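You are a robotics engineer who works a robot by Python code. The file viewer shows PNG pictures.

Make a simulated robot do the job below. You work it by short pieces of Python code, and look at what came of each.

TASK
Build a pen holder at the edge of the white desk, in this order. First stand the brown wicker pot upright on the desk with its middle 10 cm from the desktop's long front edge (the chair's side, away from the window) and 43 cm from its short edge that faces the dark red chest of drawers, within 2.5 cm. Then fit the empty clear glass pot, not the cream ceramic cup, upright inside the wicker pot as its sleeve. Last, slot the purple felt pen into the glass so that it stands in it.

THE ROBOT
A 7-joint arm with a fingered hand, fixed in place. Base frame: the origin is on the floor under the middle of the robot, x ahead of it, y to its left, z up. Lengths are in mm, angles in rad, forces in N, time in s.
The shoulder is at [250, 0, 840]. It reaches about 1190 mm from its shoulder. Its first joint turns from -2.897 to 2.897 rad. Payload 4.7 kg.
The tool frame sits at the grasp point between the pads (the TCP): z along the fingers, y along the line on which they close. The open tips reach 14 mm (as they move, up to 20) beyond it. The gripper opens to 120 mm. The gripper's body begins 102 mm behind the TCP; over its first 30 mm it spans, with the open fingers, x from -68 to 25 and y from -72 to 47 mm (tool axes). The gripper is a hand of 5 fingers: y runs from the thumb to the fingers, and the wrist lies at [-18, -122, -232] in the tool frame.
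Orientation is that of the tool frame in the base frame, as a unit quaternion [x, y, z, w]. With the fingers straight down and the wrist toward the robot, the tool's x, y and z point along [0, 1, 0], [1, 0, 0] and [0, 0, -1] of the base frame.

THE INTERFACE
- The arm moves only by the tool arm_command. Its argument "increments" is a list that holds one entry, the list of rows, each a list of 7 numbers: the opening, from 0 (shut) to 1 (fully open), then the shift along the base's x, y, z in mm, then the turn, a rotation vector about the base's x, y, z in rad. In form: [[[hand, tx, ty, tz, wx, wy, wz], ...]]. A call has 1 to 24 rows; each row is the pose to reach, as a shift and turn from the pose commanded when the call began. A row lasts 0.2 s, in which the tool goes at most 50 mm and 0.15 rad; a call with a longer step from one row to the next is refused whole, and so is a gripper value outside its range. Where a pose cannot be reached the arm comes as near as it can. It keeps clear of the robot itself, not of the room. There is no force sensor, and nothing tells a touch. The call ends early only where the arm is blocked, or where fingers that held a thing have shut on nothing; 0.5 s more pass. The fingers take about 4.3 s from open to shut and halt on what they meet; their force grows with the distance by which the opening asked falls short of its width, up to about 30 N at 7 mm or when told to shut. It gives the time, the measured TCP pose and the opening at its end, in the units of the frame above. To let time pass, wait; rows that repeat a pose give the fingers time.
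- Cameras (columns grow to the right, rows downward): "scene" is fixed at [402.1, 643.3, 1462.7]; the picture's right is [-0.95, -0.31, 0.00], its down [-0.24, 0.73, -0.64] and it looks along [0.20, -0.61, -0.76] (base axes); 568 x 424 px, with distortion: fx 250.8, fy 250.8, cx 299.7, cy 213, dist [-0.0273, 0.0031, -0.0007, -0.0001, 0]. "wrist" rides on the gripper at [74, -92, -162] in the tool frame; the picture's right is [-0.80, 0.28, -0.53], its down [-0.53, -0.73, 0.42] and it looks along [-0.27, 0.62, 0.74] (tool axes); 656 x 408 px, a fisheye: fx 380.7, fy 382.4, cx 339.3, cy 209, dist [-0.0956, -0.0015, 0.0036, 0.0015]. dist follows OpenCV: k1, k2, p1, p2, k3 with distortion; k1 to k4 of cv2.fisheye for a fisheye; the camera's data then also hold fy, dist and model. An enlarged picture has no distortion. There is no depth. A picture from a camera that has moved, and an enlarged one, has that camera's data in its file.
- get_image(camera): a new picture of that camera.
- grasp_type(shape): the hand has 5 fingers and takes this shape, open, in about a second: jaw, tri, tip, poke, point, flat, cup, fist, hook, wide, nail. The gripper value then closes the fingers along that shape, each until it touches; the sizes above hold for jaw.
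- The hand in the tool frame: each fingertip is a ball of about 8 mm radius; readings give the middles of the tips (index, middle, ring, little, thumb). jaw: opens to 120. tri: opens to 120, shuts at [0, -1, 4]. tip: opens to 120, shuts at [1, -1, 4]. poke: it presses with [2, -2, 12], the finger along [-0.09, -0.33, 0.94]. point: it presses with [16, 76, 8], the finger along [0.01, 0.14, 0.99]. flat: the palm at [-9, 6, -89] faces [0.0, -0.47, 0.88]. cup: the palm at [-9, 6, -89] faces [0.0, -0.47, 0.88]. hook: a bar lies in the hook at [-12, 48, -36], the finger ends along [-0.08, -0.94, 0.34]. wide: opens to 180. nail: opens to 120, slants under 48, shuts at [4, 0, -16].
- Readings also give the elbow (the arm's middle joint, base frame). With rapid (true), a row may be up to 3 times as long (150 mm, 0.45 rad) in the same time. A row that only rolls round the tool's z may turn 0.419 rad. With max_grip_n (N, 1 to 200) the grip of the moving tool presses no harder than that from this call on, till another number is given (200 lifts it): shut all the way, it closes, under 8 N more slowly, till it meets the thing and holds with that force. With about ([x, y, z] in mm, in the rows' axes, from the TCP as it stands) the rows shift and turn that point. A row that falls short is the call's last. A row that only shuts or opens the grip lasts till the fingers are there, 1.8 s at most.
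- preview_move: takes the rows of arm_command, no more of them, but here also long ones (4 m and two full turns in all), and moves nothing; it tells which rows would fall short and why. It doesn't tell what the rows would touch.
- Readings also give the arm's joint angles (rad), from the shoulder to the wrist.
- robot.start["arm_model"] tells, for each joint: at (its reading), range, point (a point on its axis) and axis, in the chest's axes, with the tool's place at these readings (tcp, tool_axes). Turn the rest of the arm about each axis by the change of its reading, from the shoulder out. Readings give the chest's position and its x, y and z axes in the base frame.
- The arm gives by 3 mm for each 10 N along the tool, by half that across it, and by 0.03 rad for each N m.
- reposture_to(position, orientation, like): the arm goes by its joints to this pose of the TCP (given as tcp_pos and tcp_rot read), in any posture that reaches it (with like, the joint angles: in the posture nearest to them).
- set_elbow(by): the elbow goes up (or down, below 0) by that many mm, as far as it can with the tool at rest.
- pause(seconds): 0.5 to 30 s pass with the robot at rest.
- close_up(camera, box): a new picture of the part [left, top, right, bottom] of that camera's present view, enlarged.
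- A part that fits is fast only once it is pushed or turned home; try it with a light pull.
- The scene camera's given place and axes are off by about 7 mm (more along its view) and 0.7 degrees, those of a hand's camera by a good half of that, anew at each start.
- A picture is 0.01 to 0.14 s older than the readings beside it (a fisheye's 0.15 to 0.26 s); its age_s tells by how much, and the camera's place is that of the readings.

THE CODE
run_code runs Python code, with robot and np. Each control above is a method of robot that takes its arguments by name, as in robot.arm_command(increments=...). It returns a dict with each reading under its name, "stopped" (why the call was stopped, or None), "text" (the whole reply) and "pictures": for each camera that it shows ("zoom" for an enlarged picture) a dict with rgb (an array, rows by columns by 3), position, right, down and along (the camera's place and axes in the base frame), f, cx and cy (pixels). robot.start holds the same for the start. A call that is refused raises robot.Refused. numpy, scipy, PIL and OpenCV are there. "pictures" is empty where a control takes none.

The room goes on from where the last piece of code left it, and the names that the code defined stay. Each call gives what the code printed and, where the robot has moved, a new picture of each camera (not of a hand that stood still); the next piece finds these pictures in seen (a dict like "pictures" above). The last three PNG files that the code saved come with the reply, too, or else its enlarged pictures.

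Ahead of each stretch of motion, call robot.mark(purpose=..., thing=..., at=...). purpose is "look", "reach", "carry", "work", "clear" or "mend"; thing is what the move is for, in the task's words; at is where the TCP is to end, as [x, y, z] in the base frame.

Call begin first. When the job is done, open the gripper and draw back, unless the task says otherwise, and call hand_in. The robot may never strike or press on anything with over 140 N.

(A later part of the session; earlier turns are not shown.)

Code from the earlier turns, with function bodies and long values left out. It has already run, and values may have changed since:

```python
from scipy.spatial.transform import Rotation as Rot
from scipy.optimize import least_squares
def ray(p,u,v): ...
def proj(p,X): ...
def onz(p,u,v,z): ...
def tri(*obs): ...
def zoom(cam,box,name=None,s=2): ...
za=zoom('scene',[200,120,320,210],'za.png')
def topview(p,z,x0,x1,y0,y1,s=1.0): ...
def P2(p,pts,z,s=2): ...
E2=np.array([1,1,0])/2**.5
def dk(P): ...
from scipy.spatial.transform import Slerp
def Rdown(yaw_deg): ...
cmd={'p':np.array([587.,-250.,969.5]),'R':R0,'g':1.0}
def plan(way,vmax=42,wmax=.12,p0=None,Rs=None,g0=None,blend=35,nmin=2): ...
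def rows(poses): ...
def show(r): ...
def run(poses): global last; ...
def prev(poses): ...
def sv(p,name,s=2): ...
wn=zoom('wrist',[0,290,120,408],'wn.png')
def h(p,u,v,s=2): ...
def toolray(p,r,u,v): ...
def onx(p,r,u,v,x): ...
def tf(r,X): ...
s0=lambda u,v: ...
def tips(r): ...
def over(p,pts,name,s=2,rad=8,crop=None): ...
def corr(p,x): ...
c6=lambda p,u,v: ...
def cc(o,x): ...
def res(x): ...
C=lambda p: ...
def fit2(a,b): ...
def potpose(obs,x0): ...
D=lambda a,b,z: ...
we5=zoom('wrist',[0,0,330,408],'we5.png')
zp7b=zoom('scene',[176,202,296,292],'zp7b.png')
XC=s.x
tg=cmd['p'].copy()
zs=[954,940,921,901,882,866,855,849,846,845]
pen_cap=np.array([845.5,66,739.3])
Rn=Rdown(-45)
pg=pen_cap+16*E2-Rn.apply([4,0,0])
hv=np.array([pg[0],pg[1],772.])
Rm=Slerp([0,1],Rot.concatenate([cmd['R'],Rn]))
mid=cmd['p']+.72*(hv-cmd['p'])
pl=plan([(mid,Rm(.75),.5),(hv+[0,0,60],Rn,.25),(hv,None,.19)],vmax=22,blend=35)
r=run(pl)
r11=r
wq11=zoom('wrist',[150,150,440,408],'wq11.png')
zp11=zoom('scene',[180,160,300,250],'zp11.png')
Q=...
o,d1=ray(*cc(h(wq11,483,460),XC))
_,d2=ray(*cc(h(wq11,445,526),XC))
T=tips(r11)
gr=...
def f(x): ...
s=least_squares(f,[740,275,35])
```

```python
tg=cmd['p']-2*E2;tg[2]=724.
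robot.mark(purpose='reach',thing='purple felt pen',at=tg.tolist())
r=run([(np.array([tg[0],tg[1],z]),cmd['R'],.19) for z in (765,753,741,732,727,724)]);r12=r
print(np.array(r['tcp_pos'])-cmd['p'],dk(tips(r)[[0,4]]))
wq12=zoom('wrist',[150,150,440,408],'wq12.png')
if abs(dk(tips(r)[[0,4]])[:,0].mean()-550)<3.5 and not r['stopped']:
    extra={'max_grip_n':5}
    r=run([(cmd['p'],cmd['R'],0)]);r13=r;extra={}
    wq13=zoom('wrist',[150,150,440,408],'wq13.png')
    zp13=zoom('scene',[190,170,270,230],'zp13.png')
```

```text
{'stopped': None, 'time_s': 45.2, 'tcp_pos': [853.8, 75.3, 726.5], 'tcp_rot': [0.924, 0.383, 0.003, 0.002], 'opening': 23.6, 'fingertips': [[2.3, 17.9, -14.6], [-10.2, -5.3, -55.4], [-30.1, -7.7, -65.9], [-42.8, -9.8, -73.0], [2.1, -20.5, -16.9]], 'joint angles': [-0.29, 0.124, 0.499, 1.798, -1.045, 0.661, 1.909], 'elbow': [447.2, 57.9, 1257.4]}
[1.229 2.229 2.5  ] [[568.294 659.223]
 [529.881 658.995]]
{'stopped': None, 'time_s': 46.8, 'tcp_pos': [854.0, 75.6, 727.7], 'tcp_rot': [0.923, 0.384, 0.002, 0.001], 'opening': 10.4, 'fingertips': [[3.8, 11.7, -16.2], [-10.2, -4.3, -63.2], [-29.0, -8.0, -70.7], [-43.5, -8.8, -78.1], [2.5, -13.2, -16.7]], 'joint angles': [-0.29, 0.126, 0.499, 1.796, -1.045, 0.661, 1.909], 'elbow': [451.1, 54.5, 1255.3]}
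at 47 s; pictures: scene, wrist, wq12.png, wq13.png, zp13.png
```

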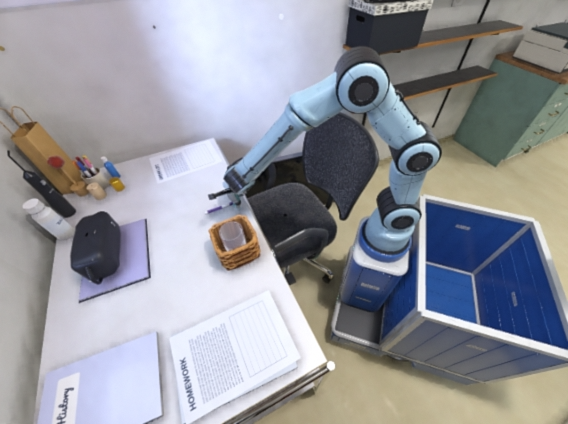

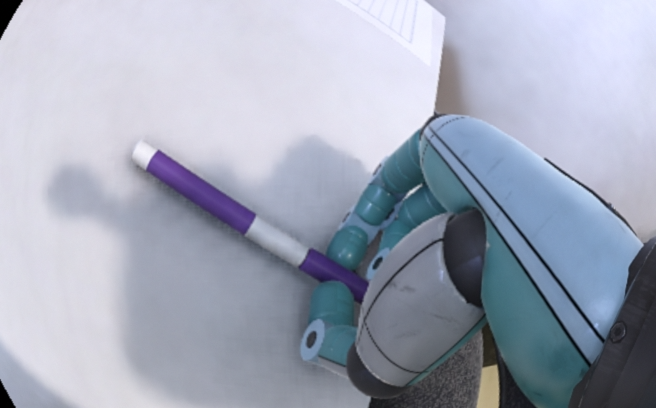

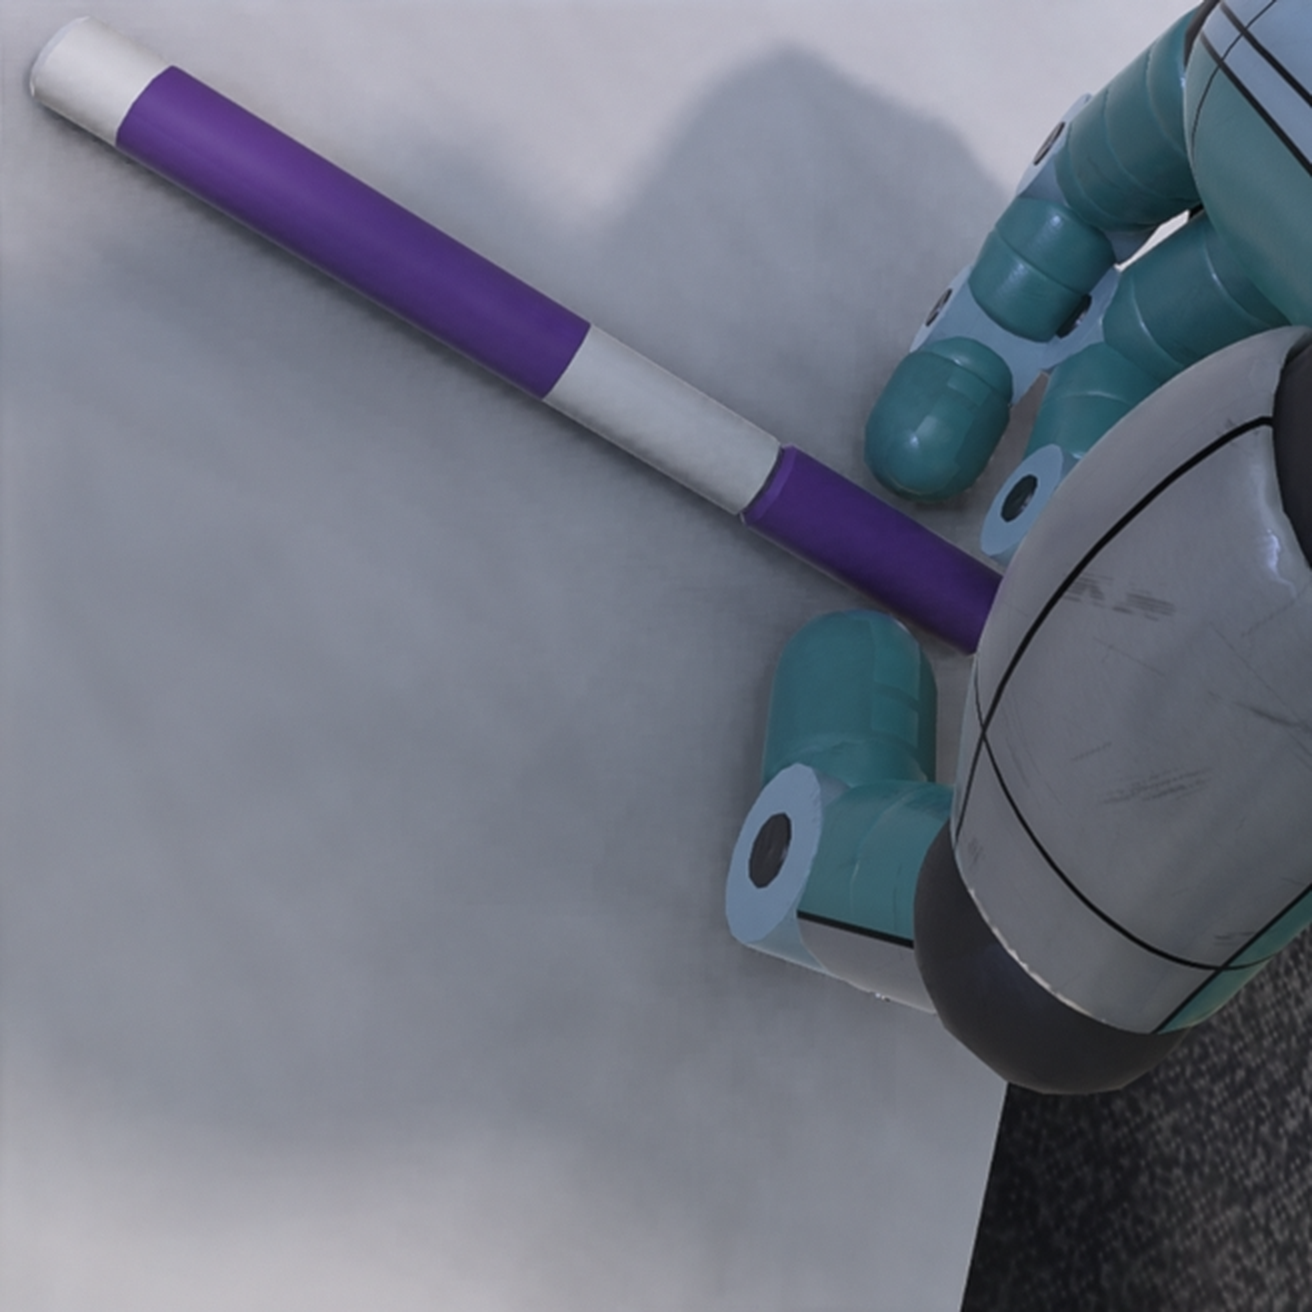

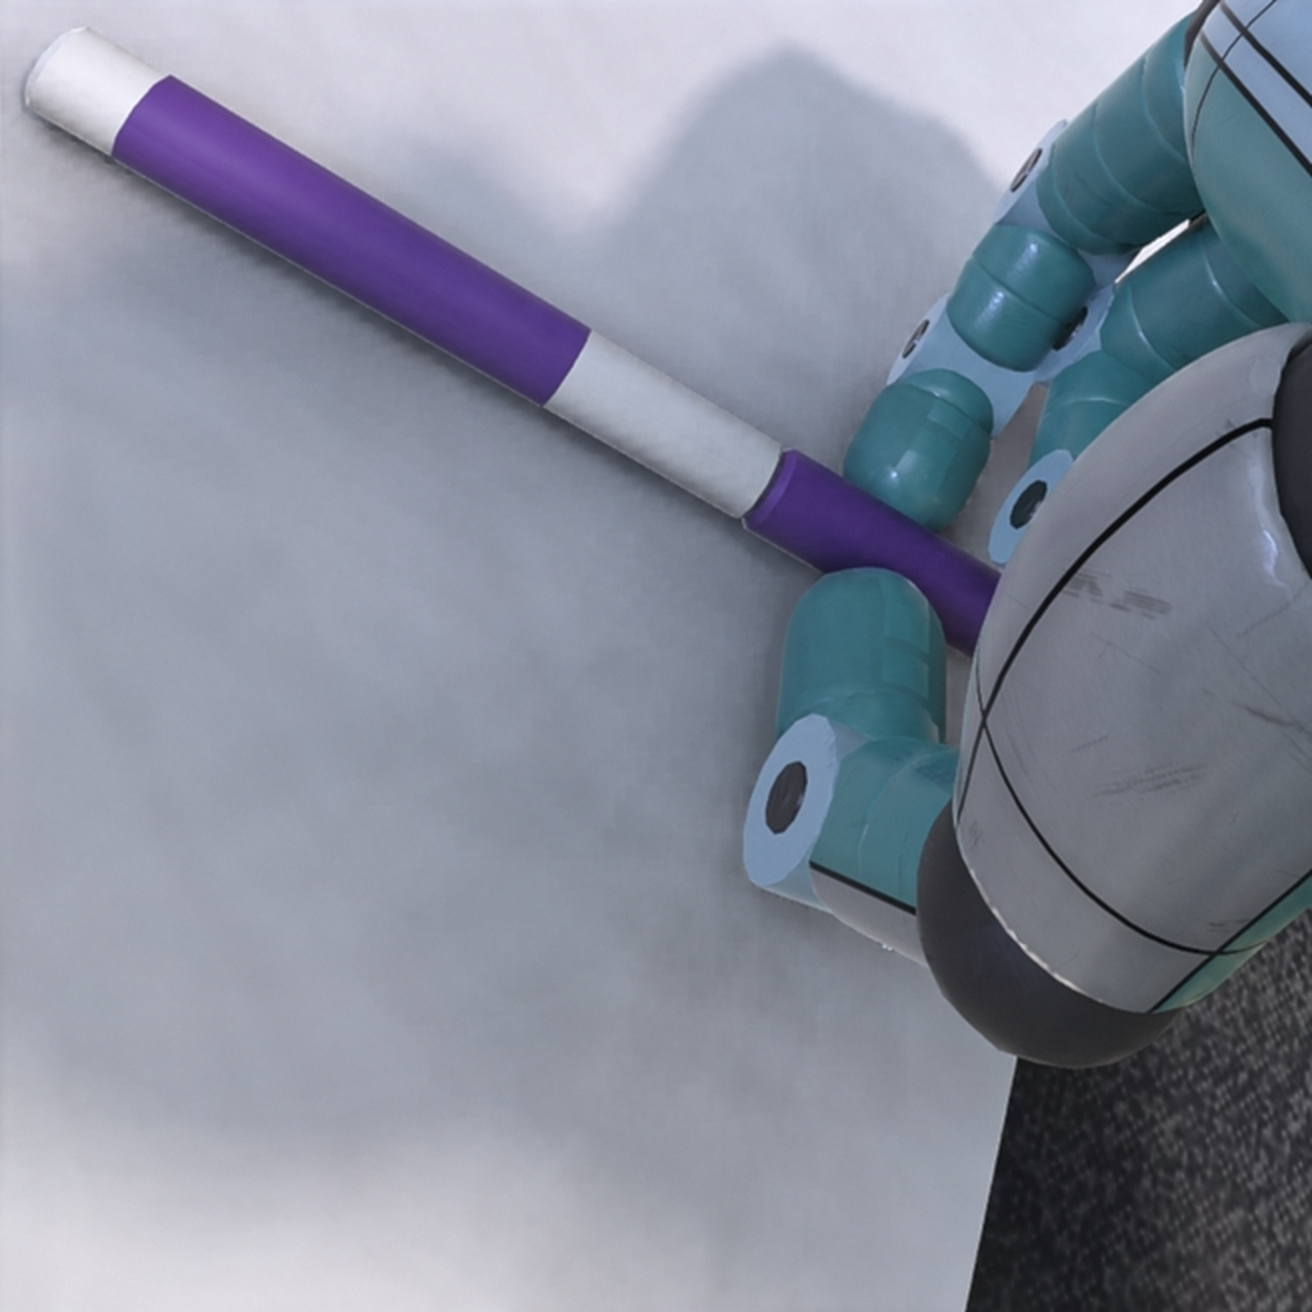

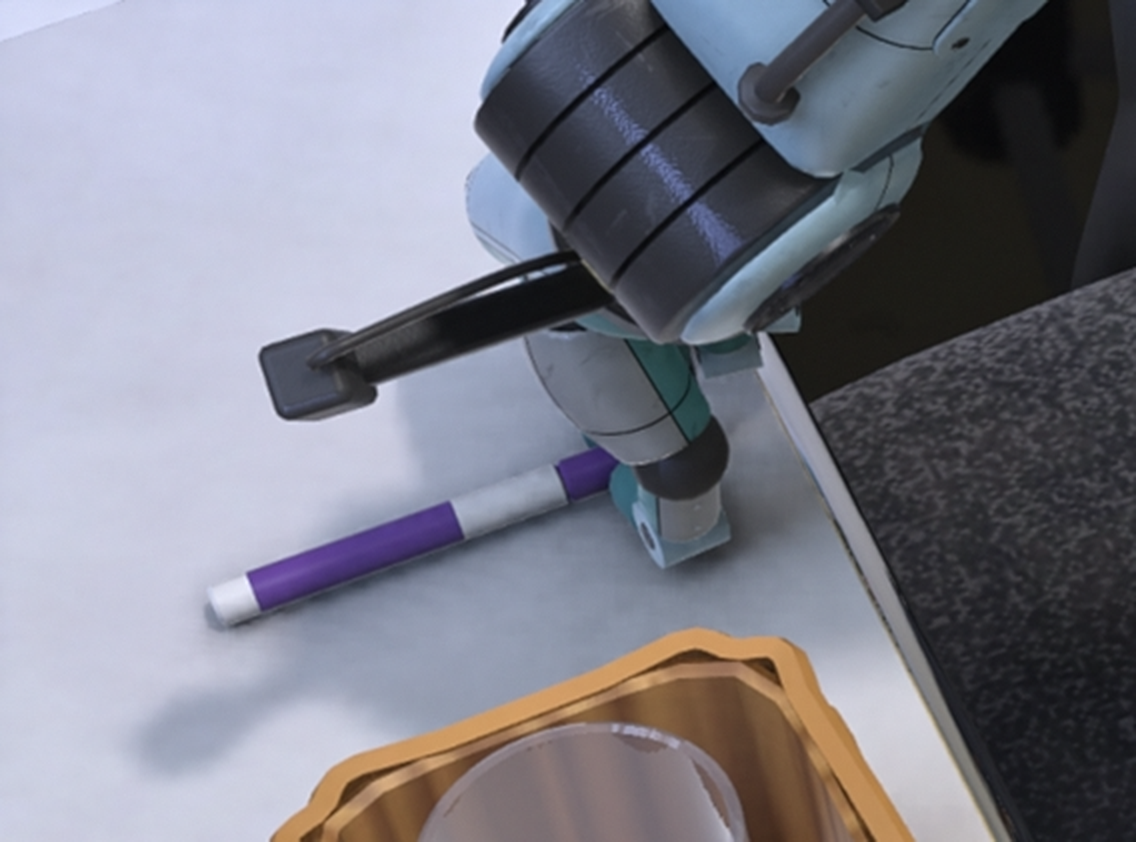

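```python
GC=np.array([741.5,277.,857.5])
robot.mark(purpose='carry',thing='purple felt pen',at=[750,268,880])
p0=cmd['p'].copy()
r=run([(p0+[0,0,z],cmd['R'],0) for z in (6,14,22,30,38)]);r14=r
wq14=zoom('wrist',[110,110,440,408],'wq14.png')
zp14=zoom('scene',[190,170,270,230],'zp14.png')
```

```text
{'stopped': None, 'time_s': 48.3, 'tcp_pos': [854.6, 74.0, 759.7], 'tcp_rot': [0.923, 0.384, -0.001, 0.002], 'opening': 9.7, 'fingertips': [[3.8, 11.7, -16.2], [-10.1, -3.2, -68.2], [-30.4, -6.0, -76.0], [-43.5, -7.2, -82.2], [2.9, -13.8, -17.3]], 'joint angles': [-0.286, 0.103, 0.454, 1.798, -0.974, 0.698, 1.813], 'elbow': [430.9, 53.3, 1268.7]}
at 48 s; pictures: scene, wrist, wq14.png, zp14.png
```

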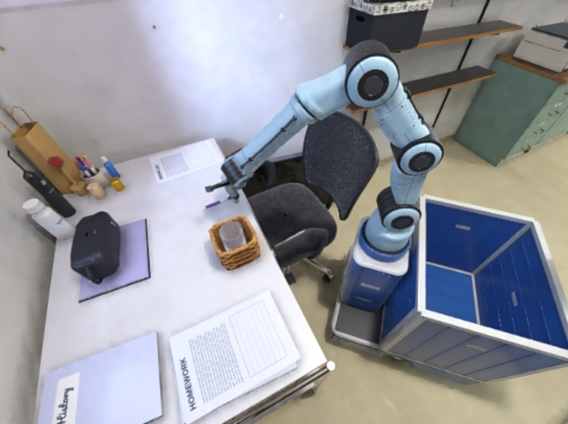

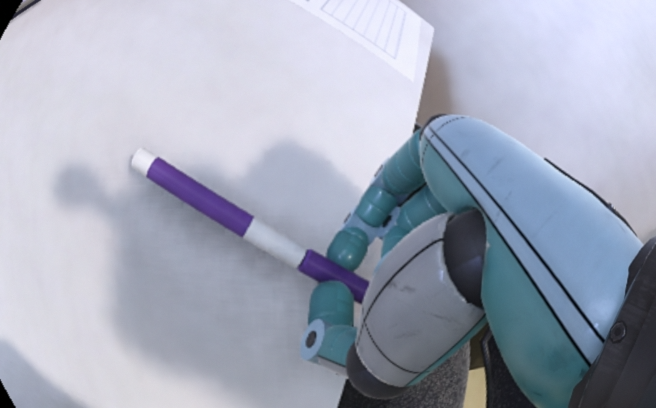

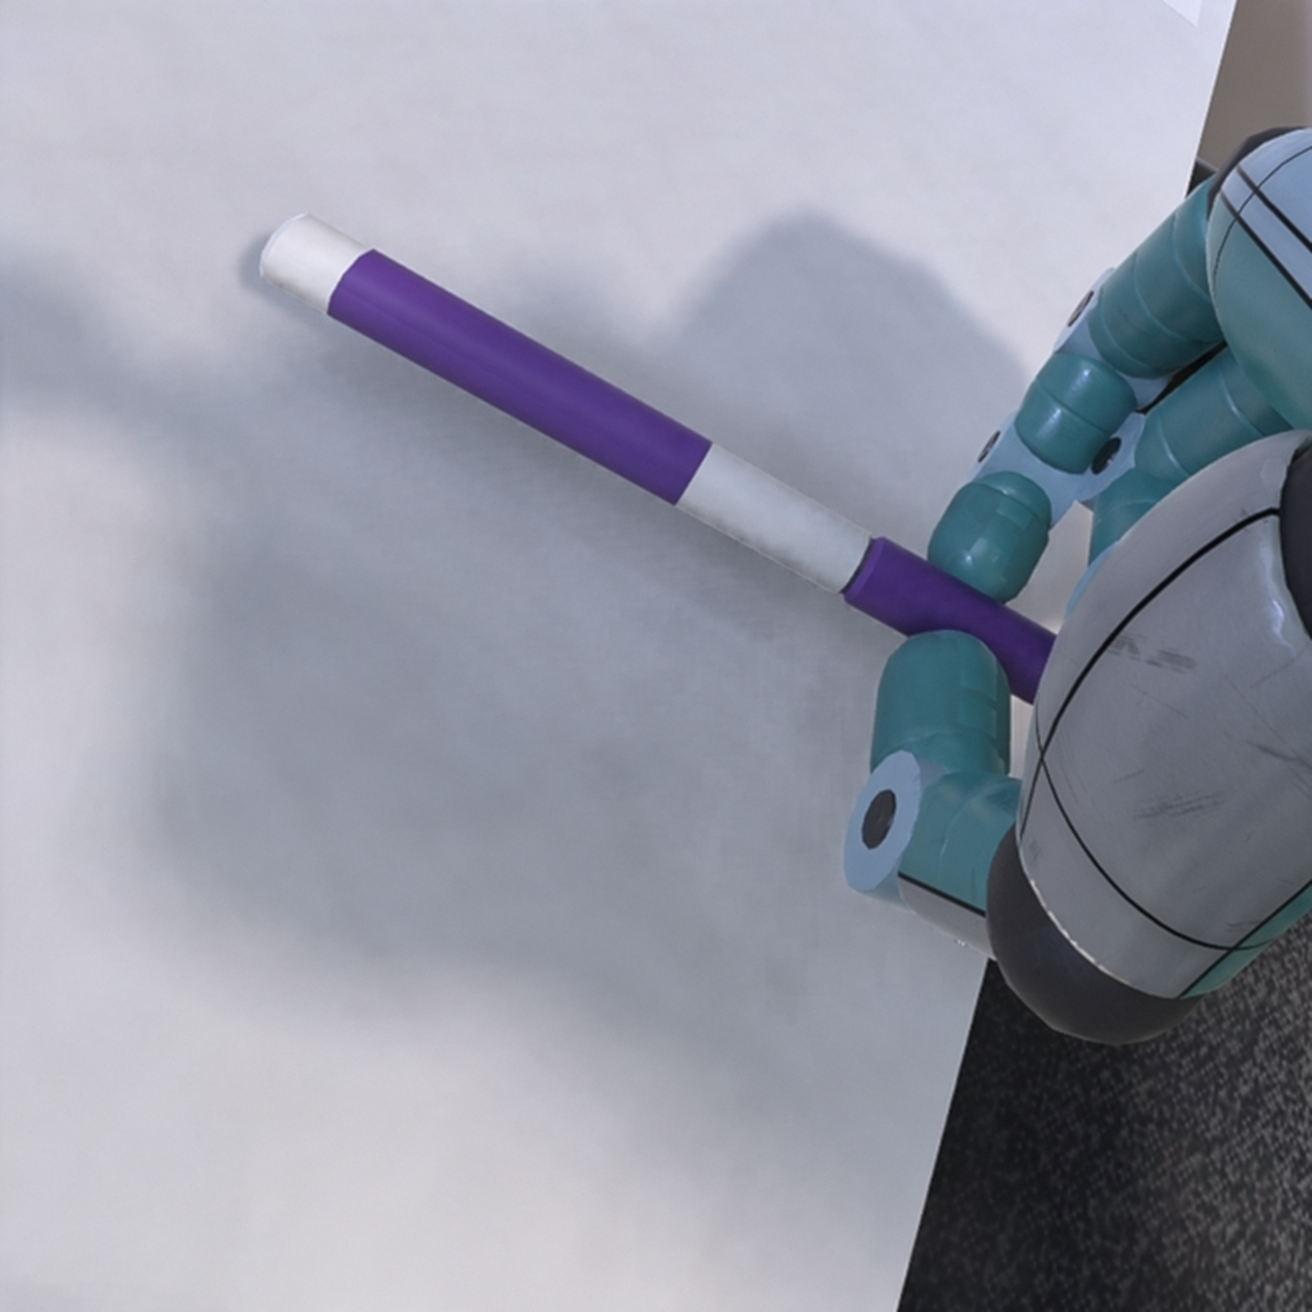

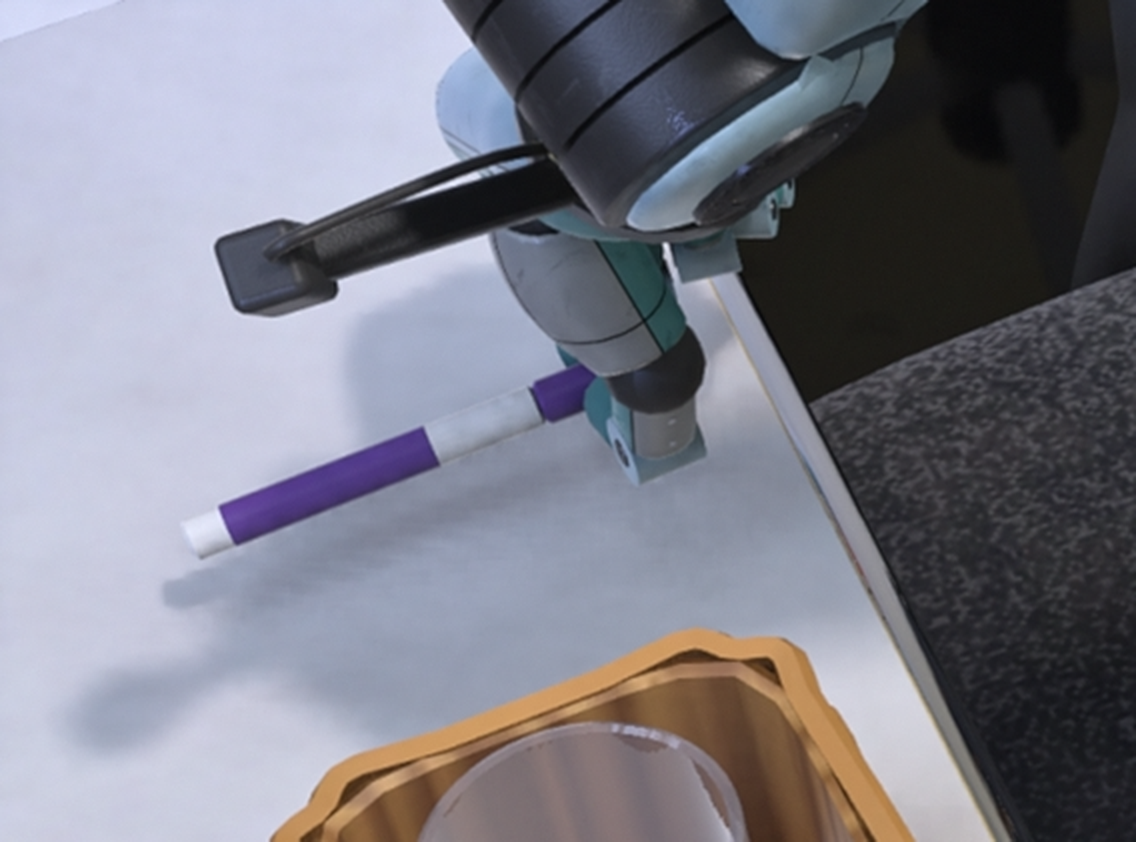

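```python
def penfit(r,wz,sz,prs):
    Q=[]
    for a,b in prs:
        X=tri(cc(h(wz,*a),XC),cc(h(sz,*b),XC));Q.append(tf(r,X)[0]);print(X,Q[-1])
    d=Q[0]-Q[-1];d/=np.linalg.norm(d);return Q[0]+11*d,d
tipT,dT=penfit(r14,wq14,zp14,(((351,282),(227,525)),((694,473),(431,446)),((857,565),(538,406))));print(tipT,dT)
am=robot.start['arm_model'];AP=np.array(am['point']);AX=np.array(am['axis']);AX/=np.linalg.norm(AX,axis=1)[:,None];Q0=np.array(am['at']);LIM=np.array(am['range']);CH=np.array([250.6,-1.1,840.4])
def fk(q):
    R=np.eye(3);t=np.zeros(3);pts=[]
    for i in range(7):
        pts.append(R@AP[i]+t+CH);Ri=Rot.from_rotvec(AX[i]*(q[i]-Q0[i])).as_matrix()
        t=t+R@(AP[i]-Ri@AP[i]);R=R@Ri
    return R@am['tcp']+t+CH,Rot.from_matrix(R@np.array(am['tool_axes']).T),np.array(pts)
def ik(p,R,q0):
    def f(q):
        a,b,_=fk(q);return np.r_[a-p,300*(b*R.inv()).as_rotvec(),3*(q-q0)]
    s=least_squares(f,np.clip(q0,LIM[:,0]+1e-3,LIM[:,1]-1e-3),bounds=(LIM[:,0],LIM[:,1]));return s.x,np.linalg.norm(s.fun[:6])
print(fk(r14['joint angles'])[0])
def Rins(az,d=dT):
    # tool z azimuth az, pen direction straight down
    f=np.array([np.cos(np.radians(az)),np.sin(np.radians(az)),0])
    return Rot.align_vectors([[0,0,-1],f],[d,[0,0,1]],weights=[1e6,1])[0]
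for az in (-110,-90,-75,-60,-45,-30):
    R=Rins(az);ph=GC+[0,0,25]-R.apply(tipT);pe=ph-[0,0,125]
    q=np.array(r14['joint angles']);mx=0;qs=[]
    for p,RR,g in plan([(cmd['p']+[0,0,60],None,0),(ph,R,0),(pe,None,0)]):
        q,e=ik(p,RR,q);mx=max(mx,e);qs.append(q)
    print(az,round(np.degrees((R*cmd['R'].inv()).magnitude())),round(mx,1),q,np.abs(np.diff(qs,axis=0)).sum(0),fk(q)[2][[3,5]].ravel())
```

```text
(array([935.401, 152.516, 762.884]), [1.0, 1.0]) [112.637   1.976  -3.559]
(array([892.154, 113.723, 770.625]), [1.5, 1.5]) [ 54.61   -1.331 -11.114]
(array([869.482,  93.723, 774.534]), [1.5, 1.5]) [ 24.429  -3.304 -14.927]
[123.528   2.628  -2.155] [0.99  0.059 0.128]
[854.504  72.578 760.238]
-110 87 0.0 [-0.848  0.546  0.262  1.481 -1.09   1.872  0.861] [0.562 0.486 0.342 0.383 0.43  1.309 1.248] [ 470.002  248.091 1186.664  703.738  513.528  934.323]
-90 94 0.0 [-0.915  0.397  0.327  1.663 -1.284  1.648  0.875] [0.629 0.347 0.3   0.217 0.502 1.04  1.273] [ 425.654  226.758 1219.965  625.119  486.349  934.323]
-75 101 0.0 [-0.946  0.276  0.379  1.803 -1.458  1.485  0.914] [0.66  0.236 0.27  0.144 0.625 0.823 1.276] [ 395.899  200.625 1242.519  574.902  449.096  934.323]
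-60 109 0.0 [-0.952  0.15   0.434  1.937 -1.672  1.329  0.977] [0.666 0.176 0.247 0.167 0.819 0.625 1.268] [ 370.248  167.104 1261.404  536.038  400.116  934.323]
-45 118 0.0 [-0.922  0.02   0.496  2.055 -1.943  1.182  1.068] [0.636 0.282 0.233 0.274 1.083 0.569 1.23 ] [ 348.499  128.118 1275.249  511.175  342.749  934.322]
-30 128 0.0 [-0.842 -0.114  0.571  2.141 -2.292  1.042  1.198] [0.556 0.407 0.304 0.361 1.43  0.626 1.104] [ 329.175   87.081 1282.631  502.005  280.903  934.319]
at 48 s; pictures: none, as the robot has not moved
```

```python
dE=dT+np.array([0,0,.04]);dE/=np.linalg.norm(dE);pinchT=np.array([3.3,-3,-17.]);tipE=pinchT+121*dE
Ri=Rins(-78,dE);ph=GC+[0,0,22]-Ri.apply(tipE)
Rm=Slerp([0,1],Rot.concatenate([cmd['R'],Ri]))
m1=cmd['p']+.12*(ph-cmd['p']);m1[2]=900
m2=cmd['p']+.55*(ph-cmd['p']);m2[2]=1005
pl=plan([(m1,Rm(.42),0),(m2,Rm(.85),0),(ph,Ri,0)],vmax=28,wmax=.11,blend=35);print(len(pl),ph)
for p,R,g in pl:
    t=p+R.apply(tipE);c=p+R.apply([74,-92,-162])
    print(p.round(),'tip r,z',round(np.linalg.norm(t[:2]-GC[:2])),round(t[2]),'cam',round(np.linalg.norm(c[:2]-GC[:2])),c.round())
prev(pl+[(ph-[0,0,z],Ri,0) for z in (45,90,128)])
```

```text
19 [ 748.215  260.76  1000.739]
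[852.  74. 769.] tip r,z 231 762 cam 126 [839. 196. 928.]
[851.  76. 783.] tip r,z 224 770 cam 117 [836. 207. 934.]
[849.  80. 803.] tip r,z 215 780 cam 105 [831. 222. 944.]
[847.  83. 824.] tip r,z 205 791 cam 92 [824. 236. 952.]
[845.  87. 845.] tip r,z 197 801 cam 81 [817. 249. 960.]
[843.  90. 866.] tip r,z 188 812 cam 70 [809. 260. 967.]
[841.  94. 886.] tip r,z 179 823 cam 59 [800. 270. 973.]
[837. 101. 904.] tip r,z 168 832 cam 48 [789. 282. 977.]
[831. 112. 921.] tip r,z 154 840 cam 38 [775. 295. 979.]
[825. 123. 936.] tip r,z 139 847 cam 36 [760. 308. 980.]
[818. 135. 952.] tip r,z 125 855 cam 42 [744. 319. 981.]
[811. 147. 967.] tip r,z 112 864 cam 54 [728. 329. 983.]
[805. 159. 982.] tip r,z 100 874 cam 67 [712. 337. 985.]
[797. 173. 995.] tip r,z 87 882 cam 82 [695. 345. 986.]
[ 787.  191. 1002.] tip r,z 69 886 cam 103 [677. 357. 983.]
[ 775.  213. 1003.] tip r,z 47 885 cam 128 [658. 374. 976.]
[ 761.  237. 1002.] tip r,z 23 882 cam 154 [638. 391. 968.]
[ 753.  253. 1001.] tip r,z 8 880 cam 171 [625. 403. 963.]
[ 748.  261. 1001.] tip r,z 0 880 cam 180 [618. 408. 960.]
every row is in reach
fingertips at the last pose, as now bent (base frame): [[757.0, 281.0, 870.0], [733.0, 326.0, 893.0], [730.0, 330.0, 915.0], [729.0, 333.0, 929.0], [731.0, 276.0, 873.0]]
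at 48 s; pictures: scene, wrist
```

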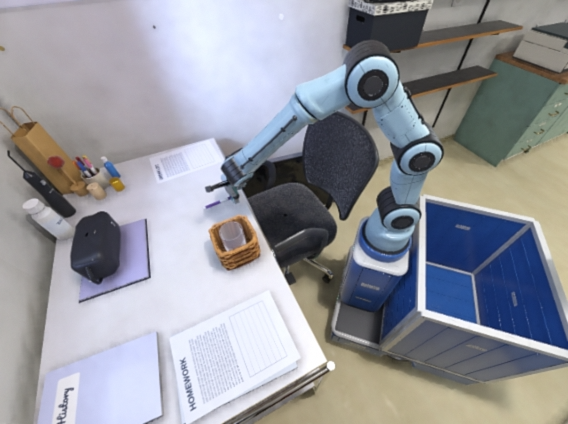

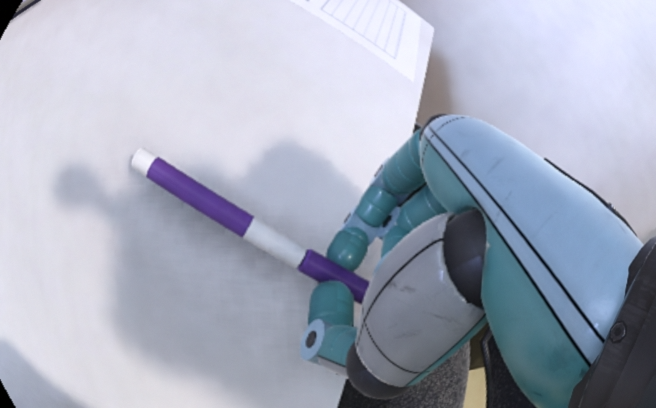

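```python
robot.mark(purpose='carry',thing='purple felt pen',at=(ph-[0,0,125]).tolist())
r=run(pl);r15=r
wq15=zoom('wrist',[0,40,400,330],'wq15.png')
zp15=zoom('scene',[170,165,300,265],'zp15.png')
```

```text
{'stopped': None, 'time_s': 52.5, 'tcp_pos': [750.4, 262.7, 998.7], 'tcp_rot': [0.462, 0.607, -0.421, 0.491], 'opening': 7.6, 'fingertips': [[3.9, 10.6, -14.9], [-10.1, -3.2, -68.2], [-30.4, -6.0, -76.0], [-43.5, -7.2, -82.2], [2.4, -13.6, -16.4]], 'joint angles': [-0.941, 0.173, 0.291, 1.724, -1.393, 1.532, 0.674], 'elbow': [359.6, 151.4, 1279.0]}
at 53 s; pictures: scene, wrist, wq15.png, zp15.png
```

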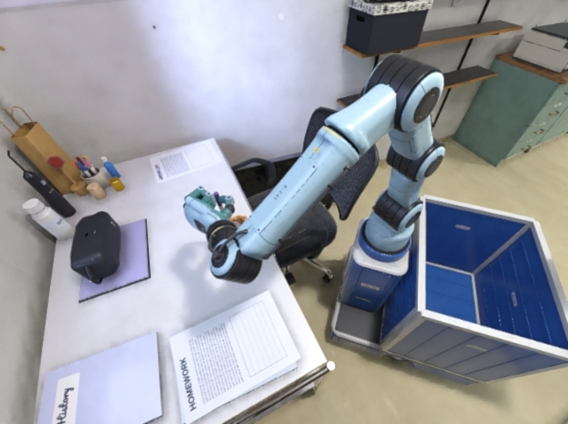

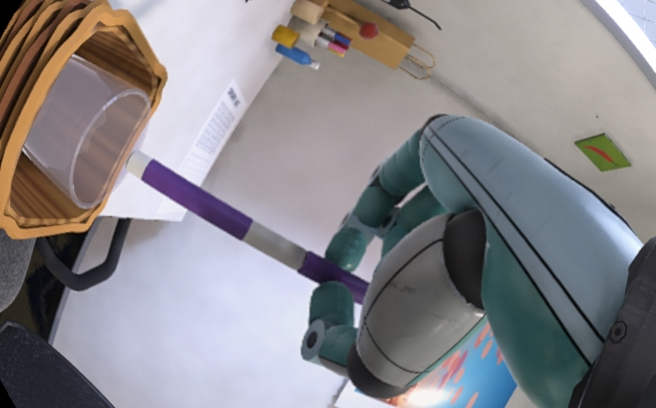

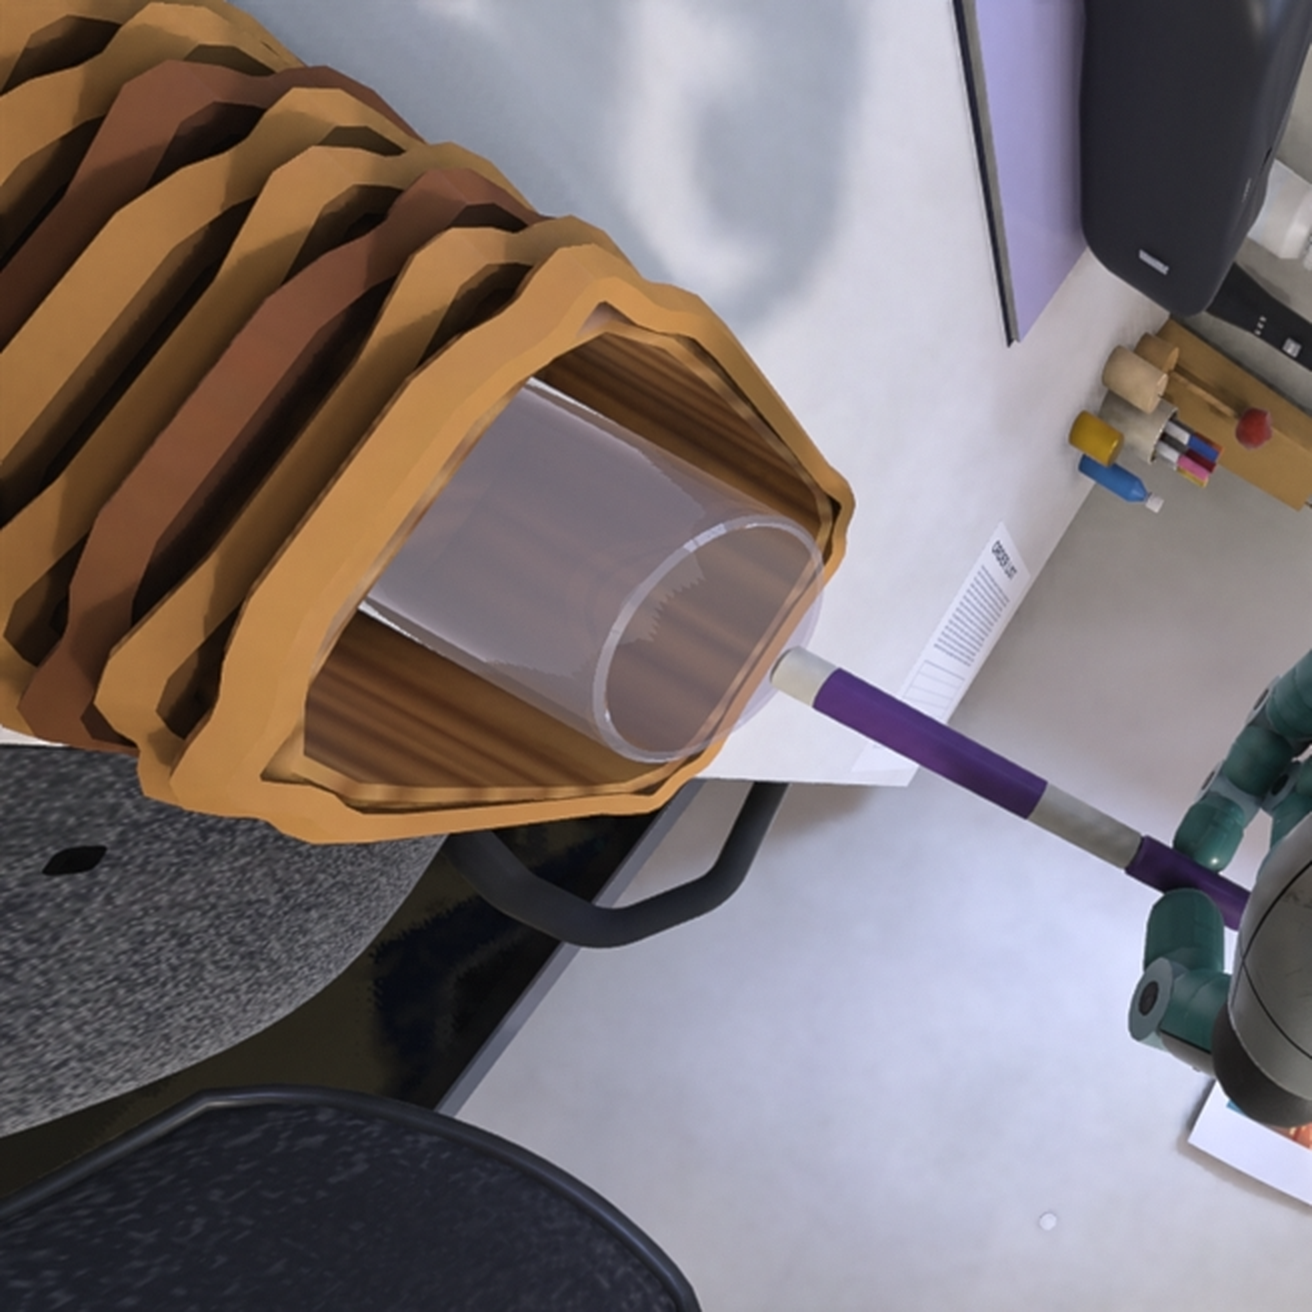

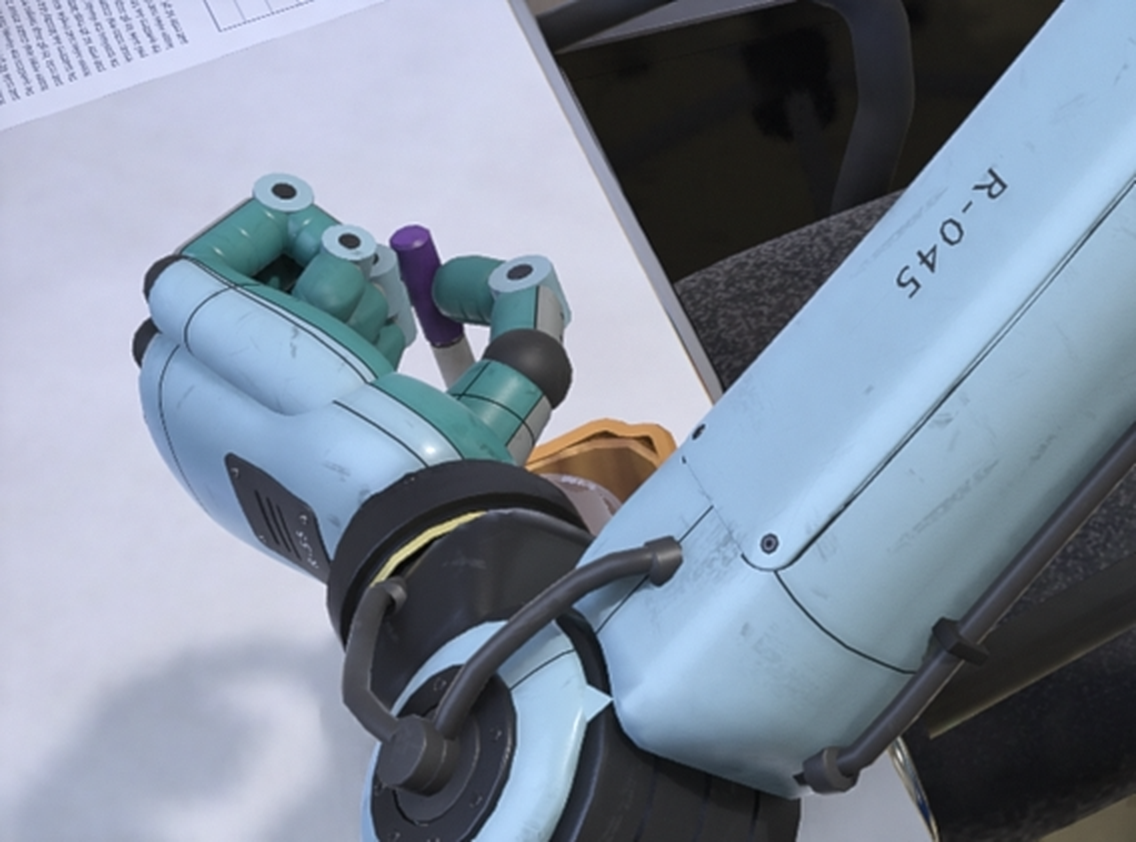

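```python
gr15=[(593,700),(605,640),(640,580),(700,535),(760,514),(805,528),(824,575),(812,635),(740,722),(680,759),(635,760),(603,735)]
def f(x): return np.linalg.norm(P2(C(wq15),gr15,x[2])[:,:2]-x[:2],axis=1)-35.7
s=least_squares(f,[740,275,857]);print('glass',s.x,np.abs(s.fun).max())
def axis(z,e1a,e1b,e2a,e2b,rad):
    o=C(z)['position'];d=[ray(*cc(h(z,*q),XC))[1] for q in(e1a,e1b,e2a,e2b)]
    n1=np.cross(d[0],d[1]);n1/=np.linalg.norm(n1);n2=np.cross(d[2],d[3]);n2/=np.linalg.norm(n2)
    out=[]
    for a,b in((0,2),(1,3)):
        m=d[a]+d[b];m/=np.linalg.norm(m);out.append(o+m*2*rad/(abs(m@n1)+abs(m@n2)))
    return np.array(out)
a14=axis(wq14,(374,249),(712,442),(328,315),(677,505),5.5);print(tf(r14,(a14,0))[0])
wq15b=zoom('wrist',[110,110,440,408],'wq15b.png')
a15=axis(wq15,(838,668),(1048,782),(812,707),(1028,818),5.5);print(tf(r15,(a15,0))[0],a15)
R15=Rot.from_quat(r15['tcp_rot'])
for n,q in dict(idx=[13,11,-15],thumb=[13,-14,-16],IPa=[13,-38,-14],IPb=[13,-38,-34],DIP=[14,30,-20],PIP=[18,45,-55],palm=[28,20,-90],thenar=[12,-30,-70]).items():
    X=R15.apply(q)+r15['tcp_pos'];print(n,round(np.linalg.norm(X[:2]-GC[:2])),round(X[2]-r15['tcp_pos'][2],1))
print(np.array(r15['tcp_pos'])-cmd['p'])
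```

```text
glass [738.157 280.002 861.494] 1.3153156097168548
[[108.054  -7.076 -18.538]
 [ 53.753  -4.532 -17.3  ]]
[[109.338  -8.268 -16.628]
 [ 52.05   -3.248 -13.845]] [[728.939 293.048 894.211]
 [739.625 283.017 949.888]]
idx 16 -11.0
thumb 9 -9.4
IPa 33 -8.3
IPb 38 -5.1
DIP 35 -12.2
PIP 65 -11.3
palm 81 -14.0
thenar 60 1.4
[ 2.185  1.94  -2.039]
at 53 s; pictures: wq15b.png
```

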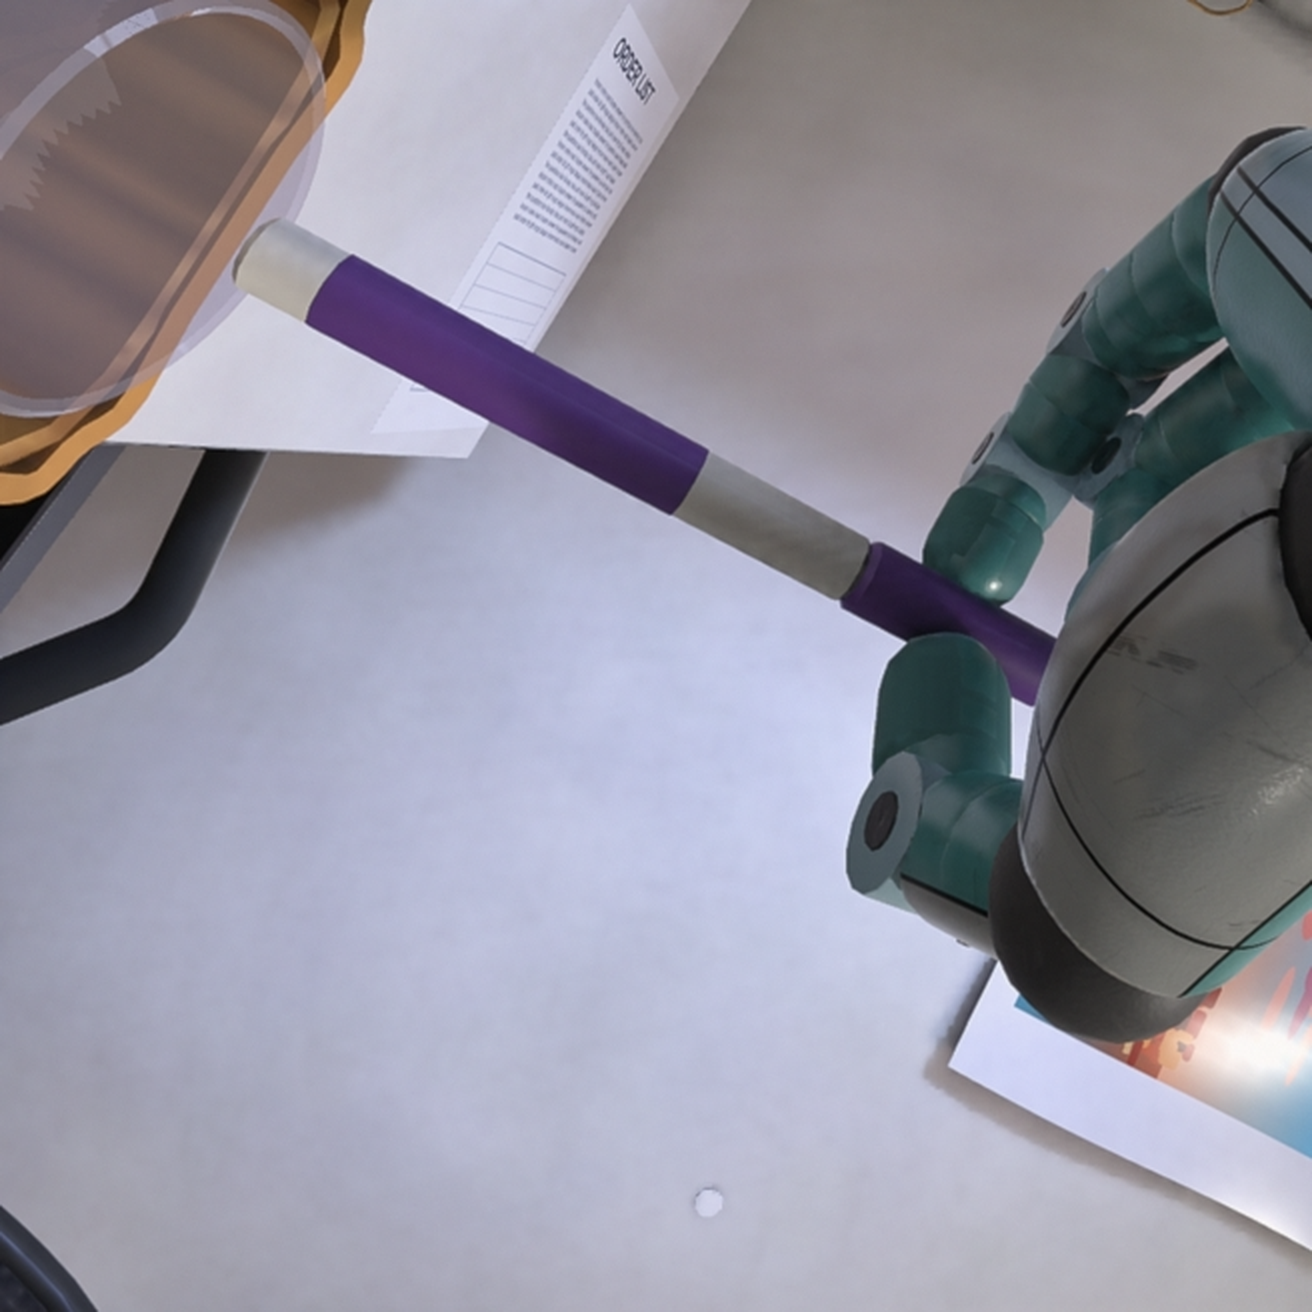

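```python
tg=cmd['p']+[-2,-3,0];tg[2]=875.5
robot.mark(purpose='carry',thing='purple felt pen',at=tg.tolist())
zs=[994,980,960,938,917,899,887,879,875.5]
r=run([(np.array([tg[0],tg[1],z]),cmd['R'],0) for z in zs]);r16=r
wq16=zoom('wrist',[110,110,440,408],'wq16.png')
zp16=zoom('scene',[180,190,290,272],'zp16.png')
```

```text
{'stopped': None, 'time_s': 54.9, 'tcp_pos': [746.4, 258.8, 873.3], 'tcp_rot': [0.462, 0.608, -0.421, 0.49], 'opening': 7.6, 'fingertips': [[3.9, 10.6, -14.9], [-10.1, -3.2, -68.2], [-30.4, -6.0, -76.0], [-43.5, -7.2, -82.2], [2.4, -13.6, -16.4]], 'joint angles': [-0.939, 0.262, 0.415, 1.761, -1.407, 1.491, 0.92], 'elbow': [396.9, 200.9, 1239.4]}
at 55 s; pictures: scene, wrist, wq16.png, zp16.png
```

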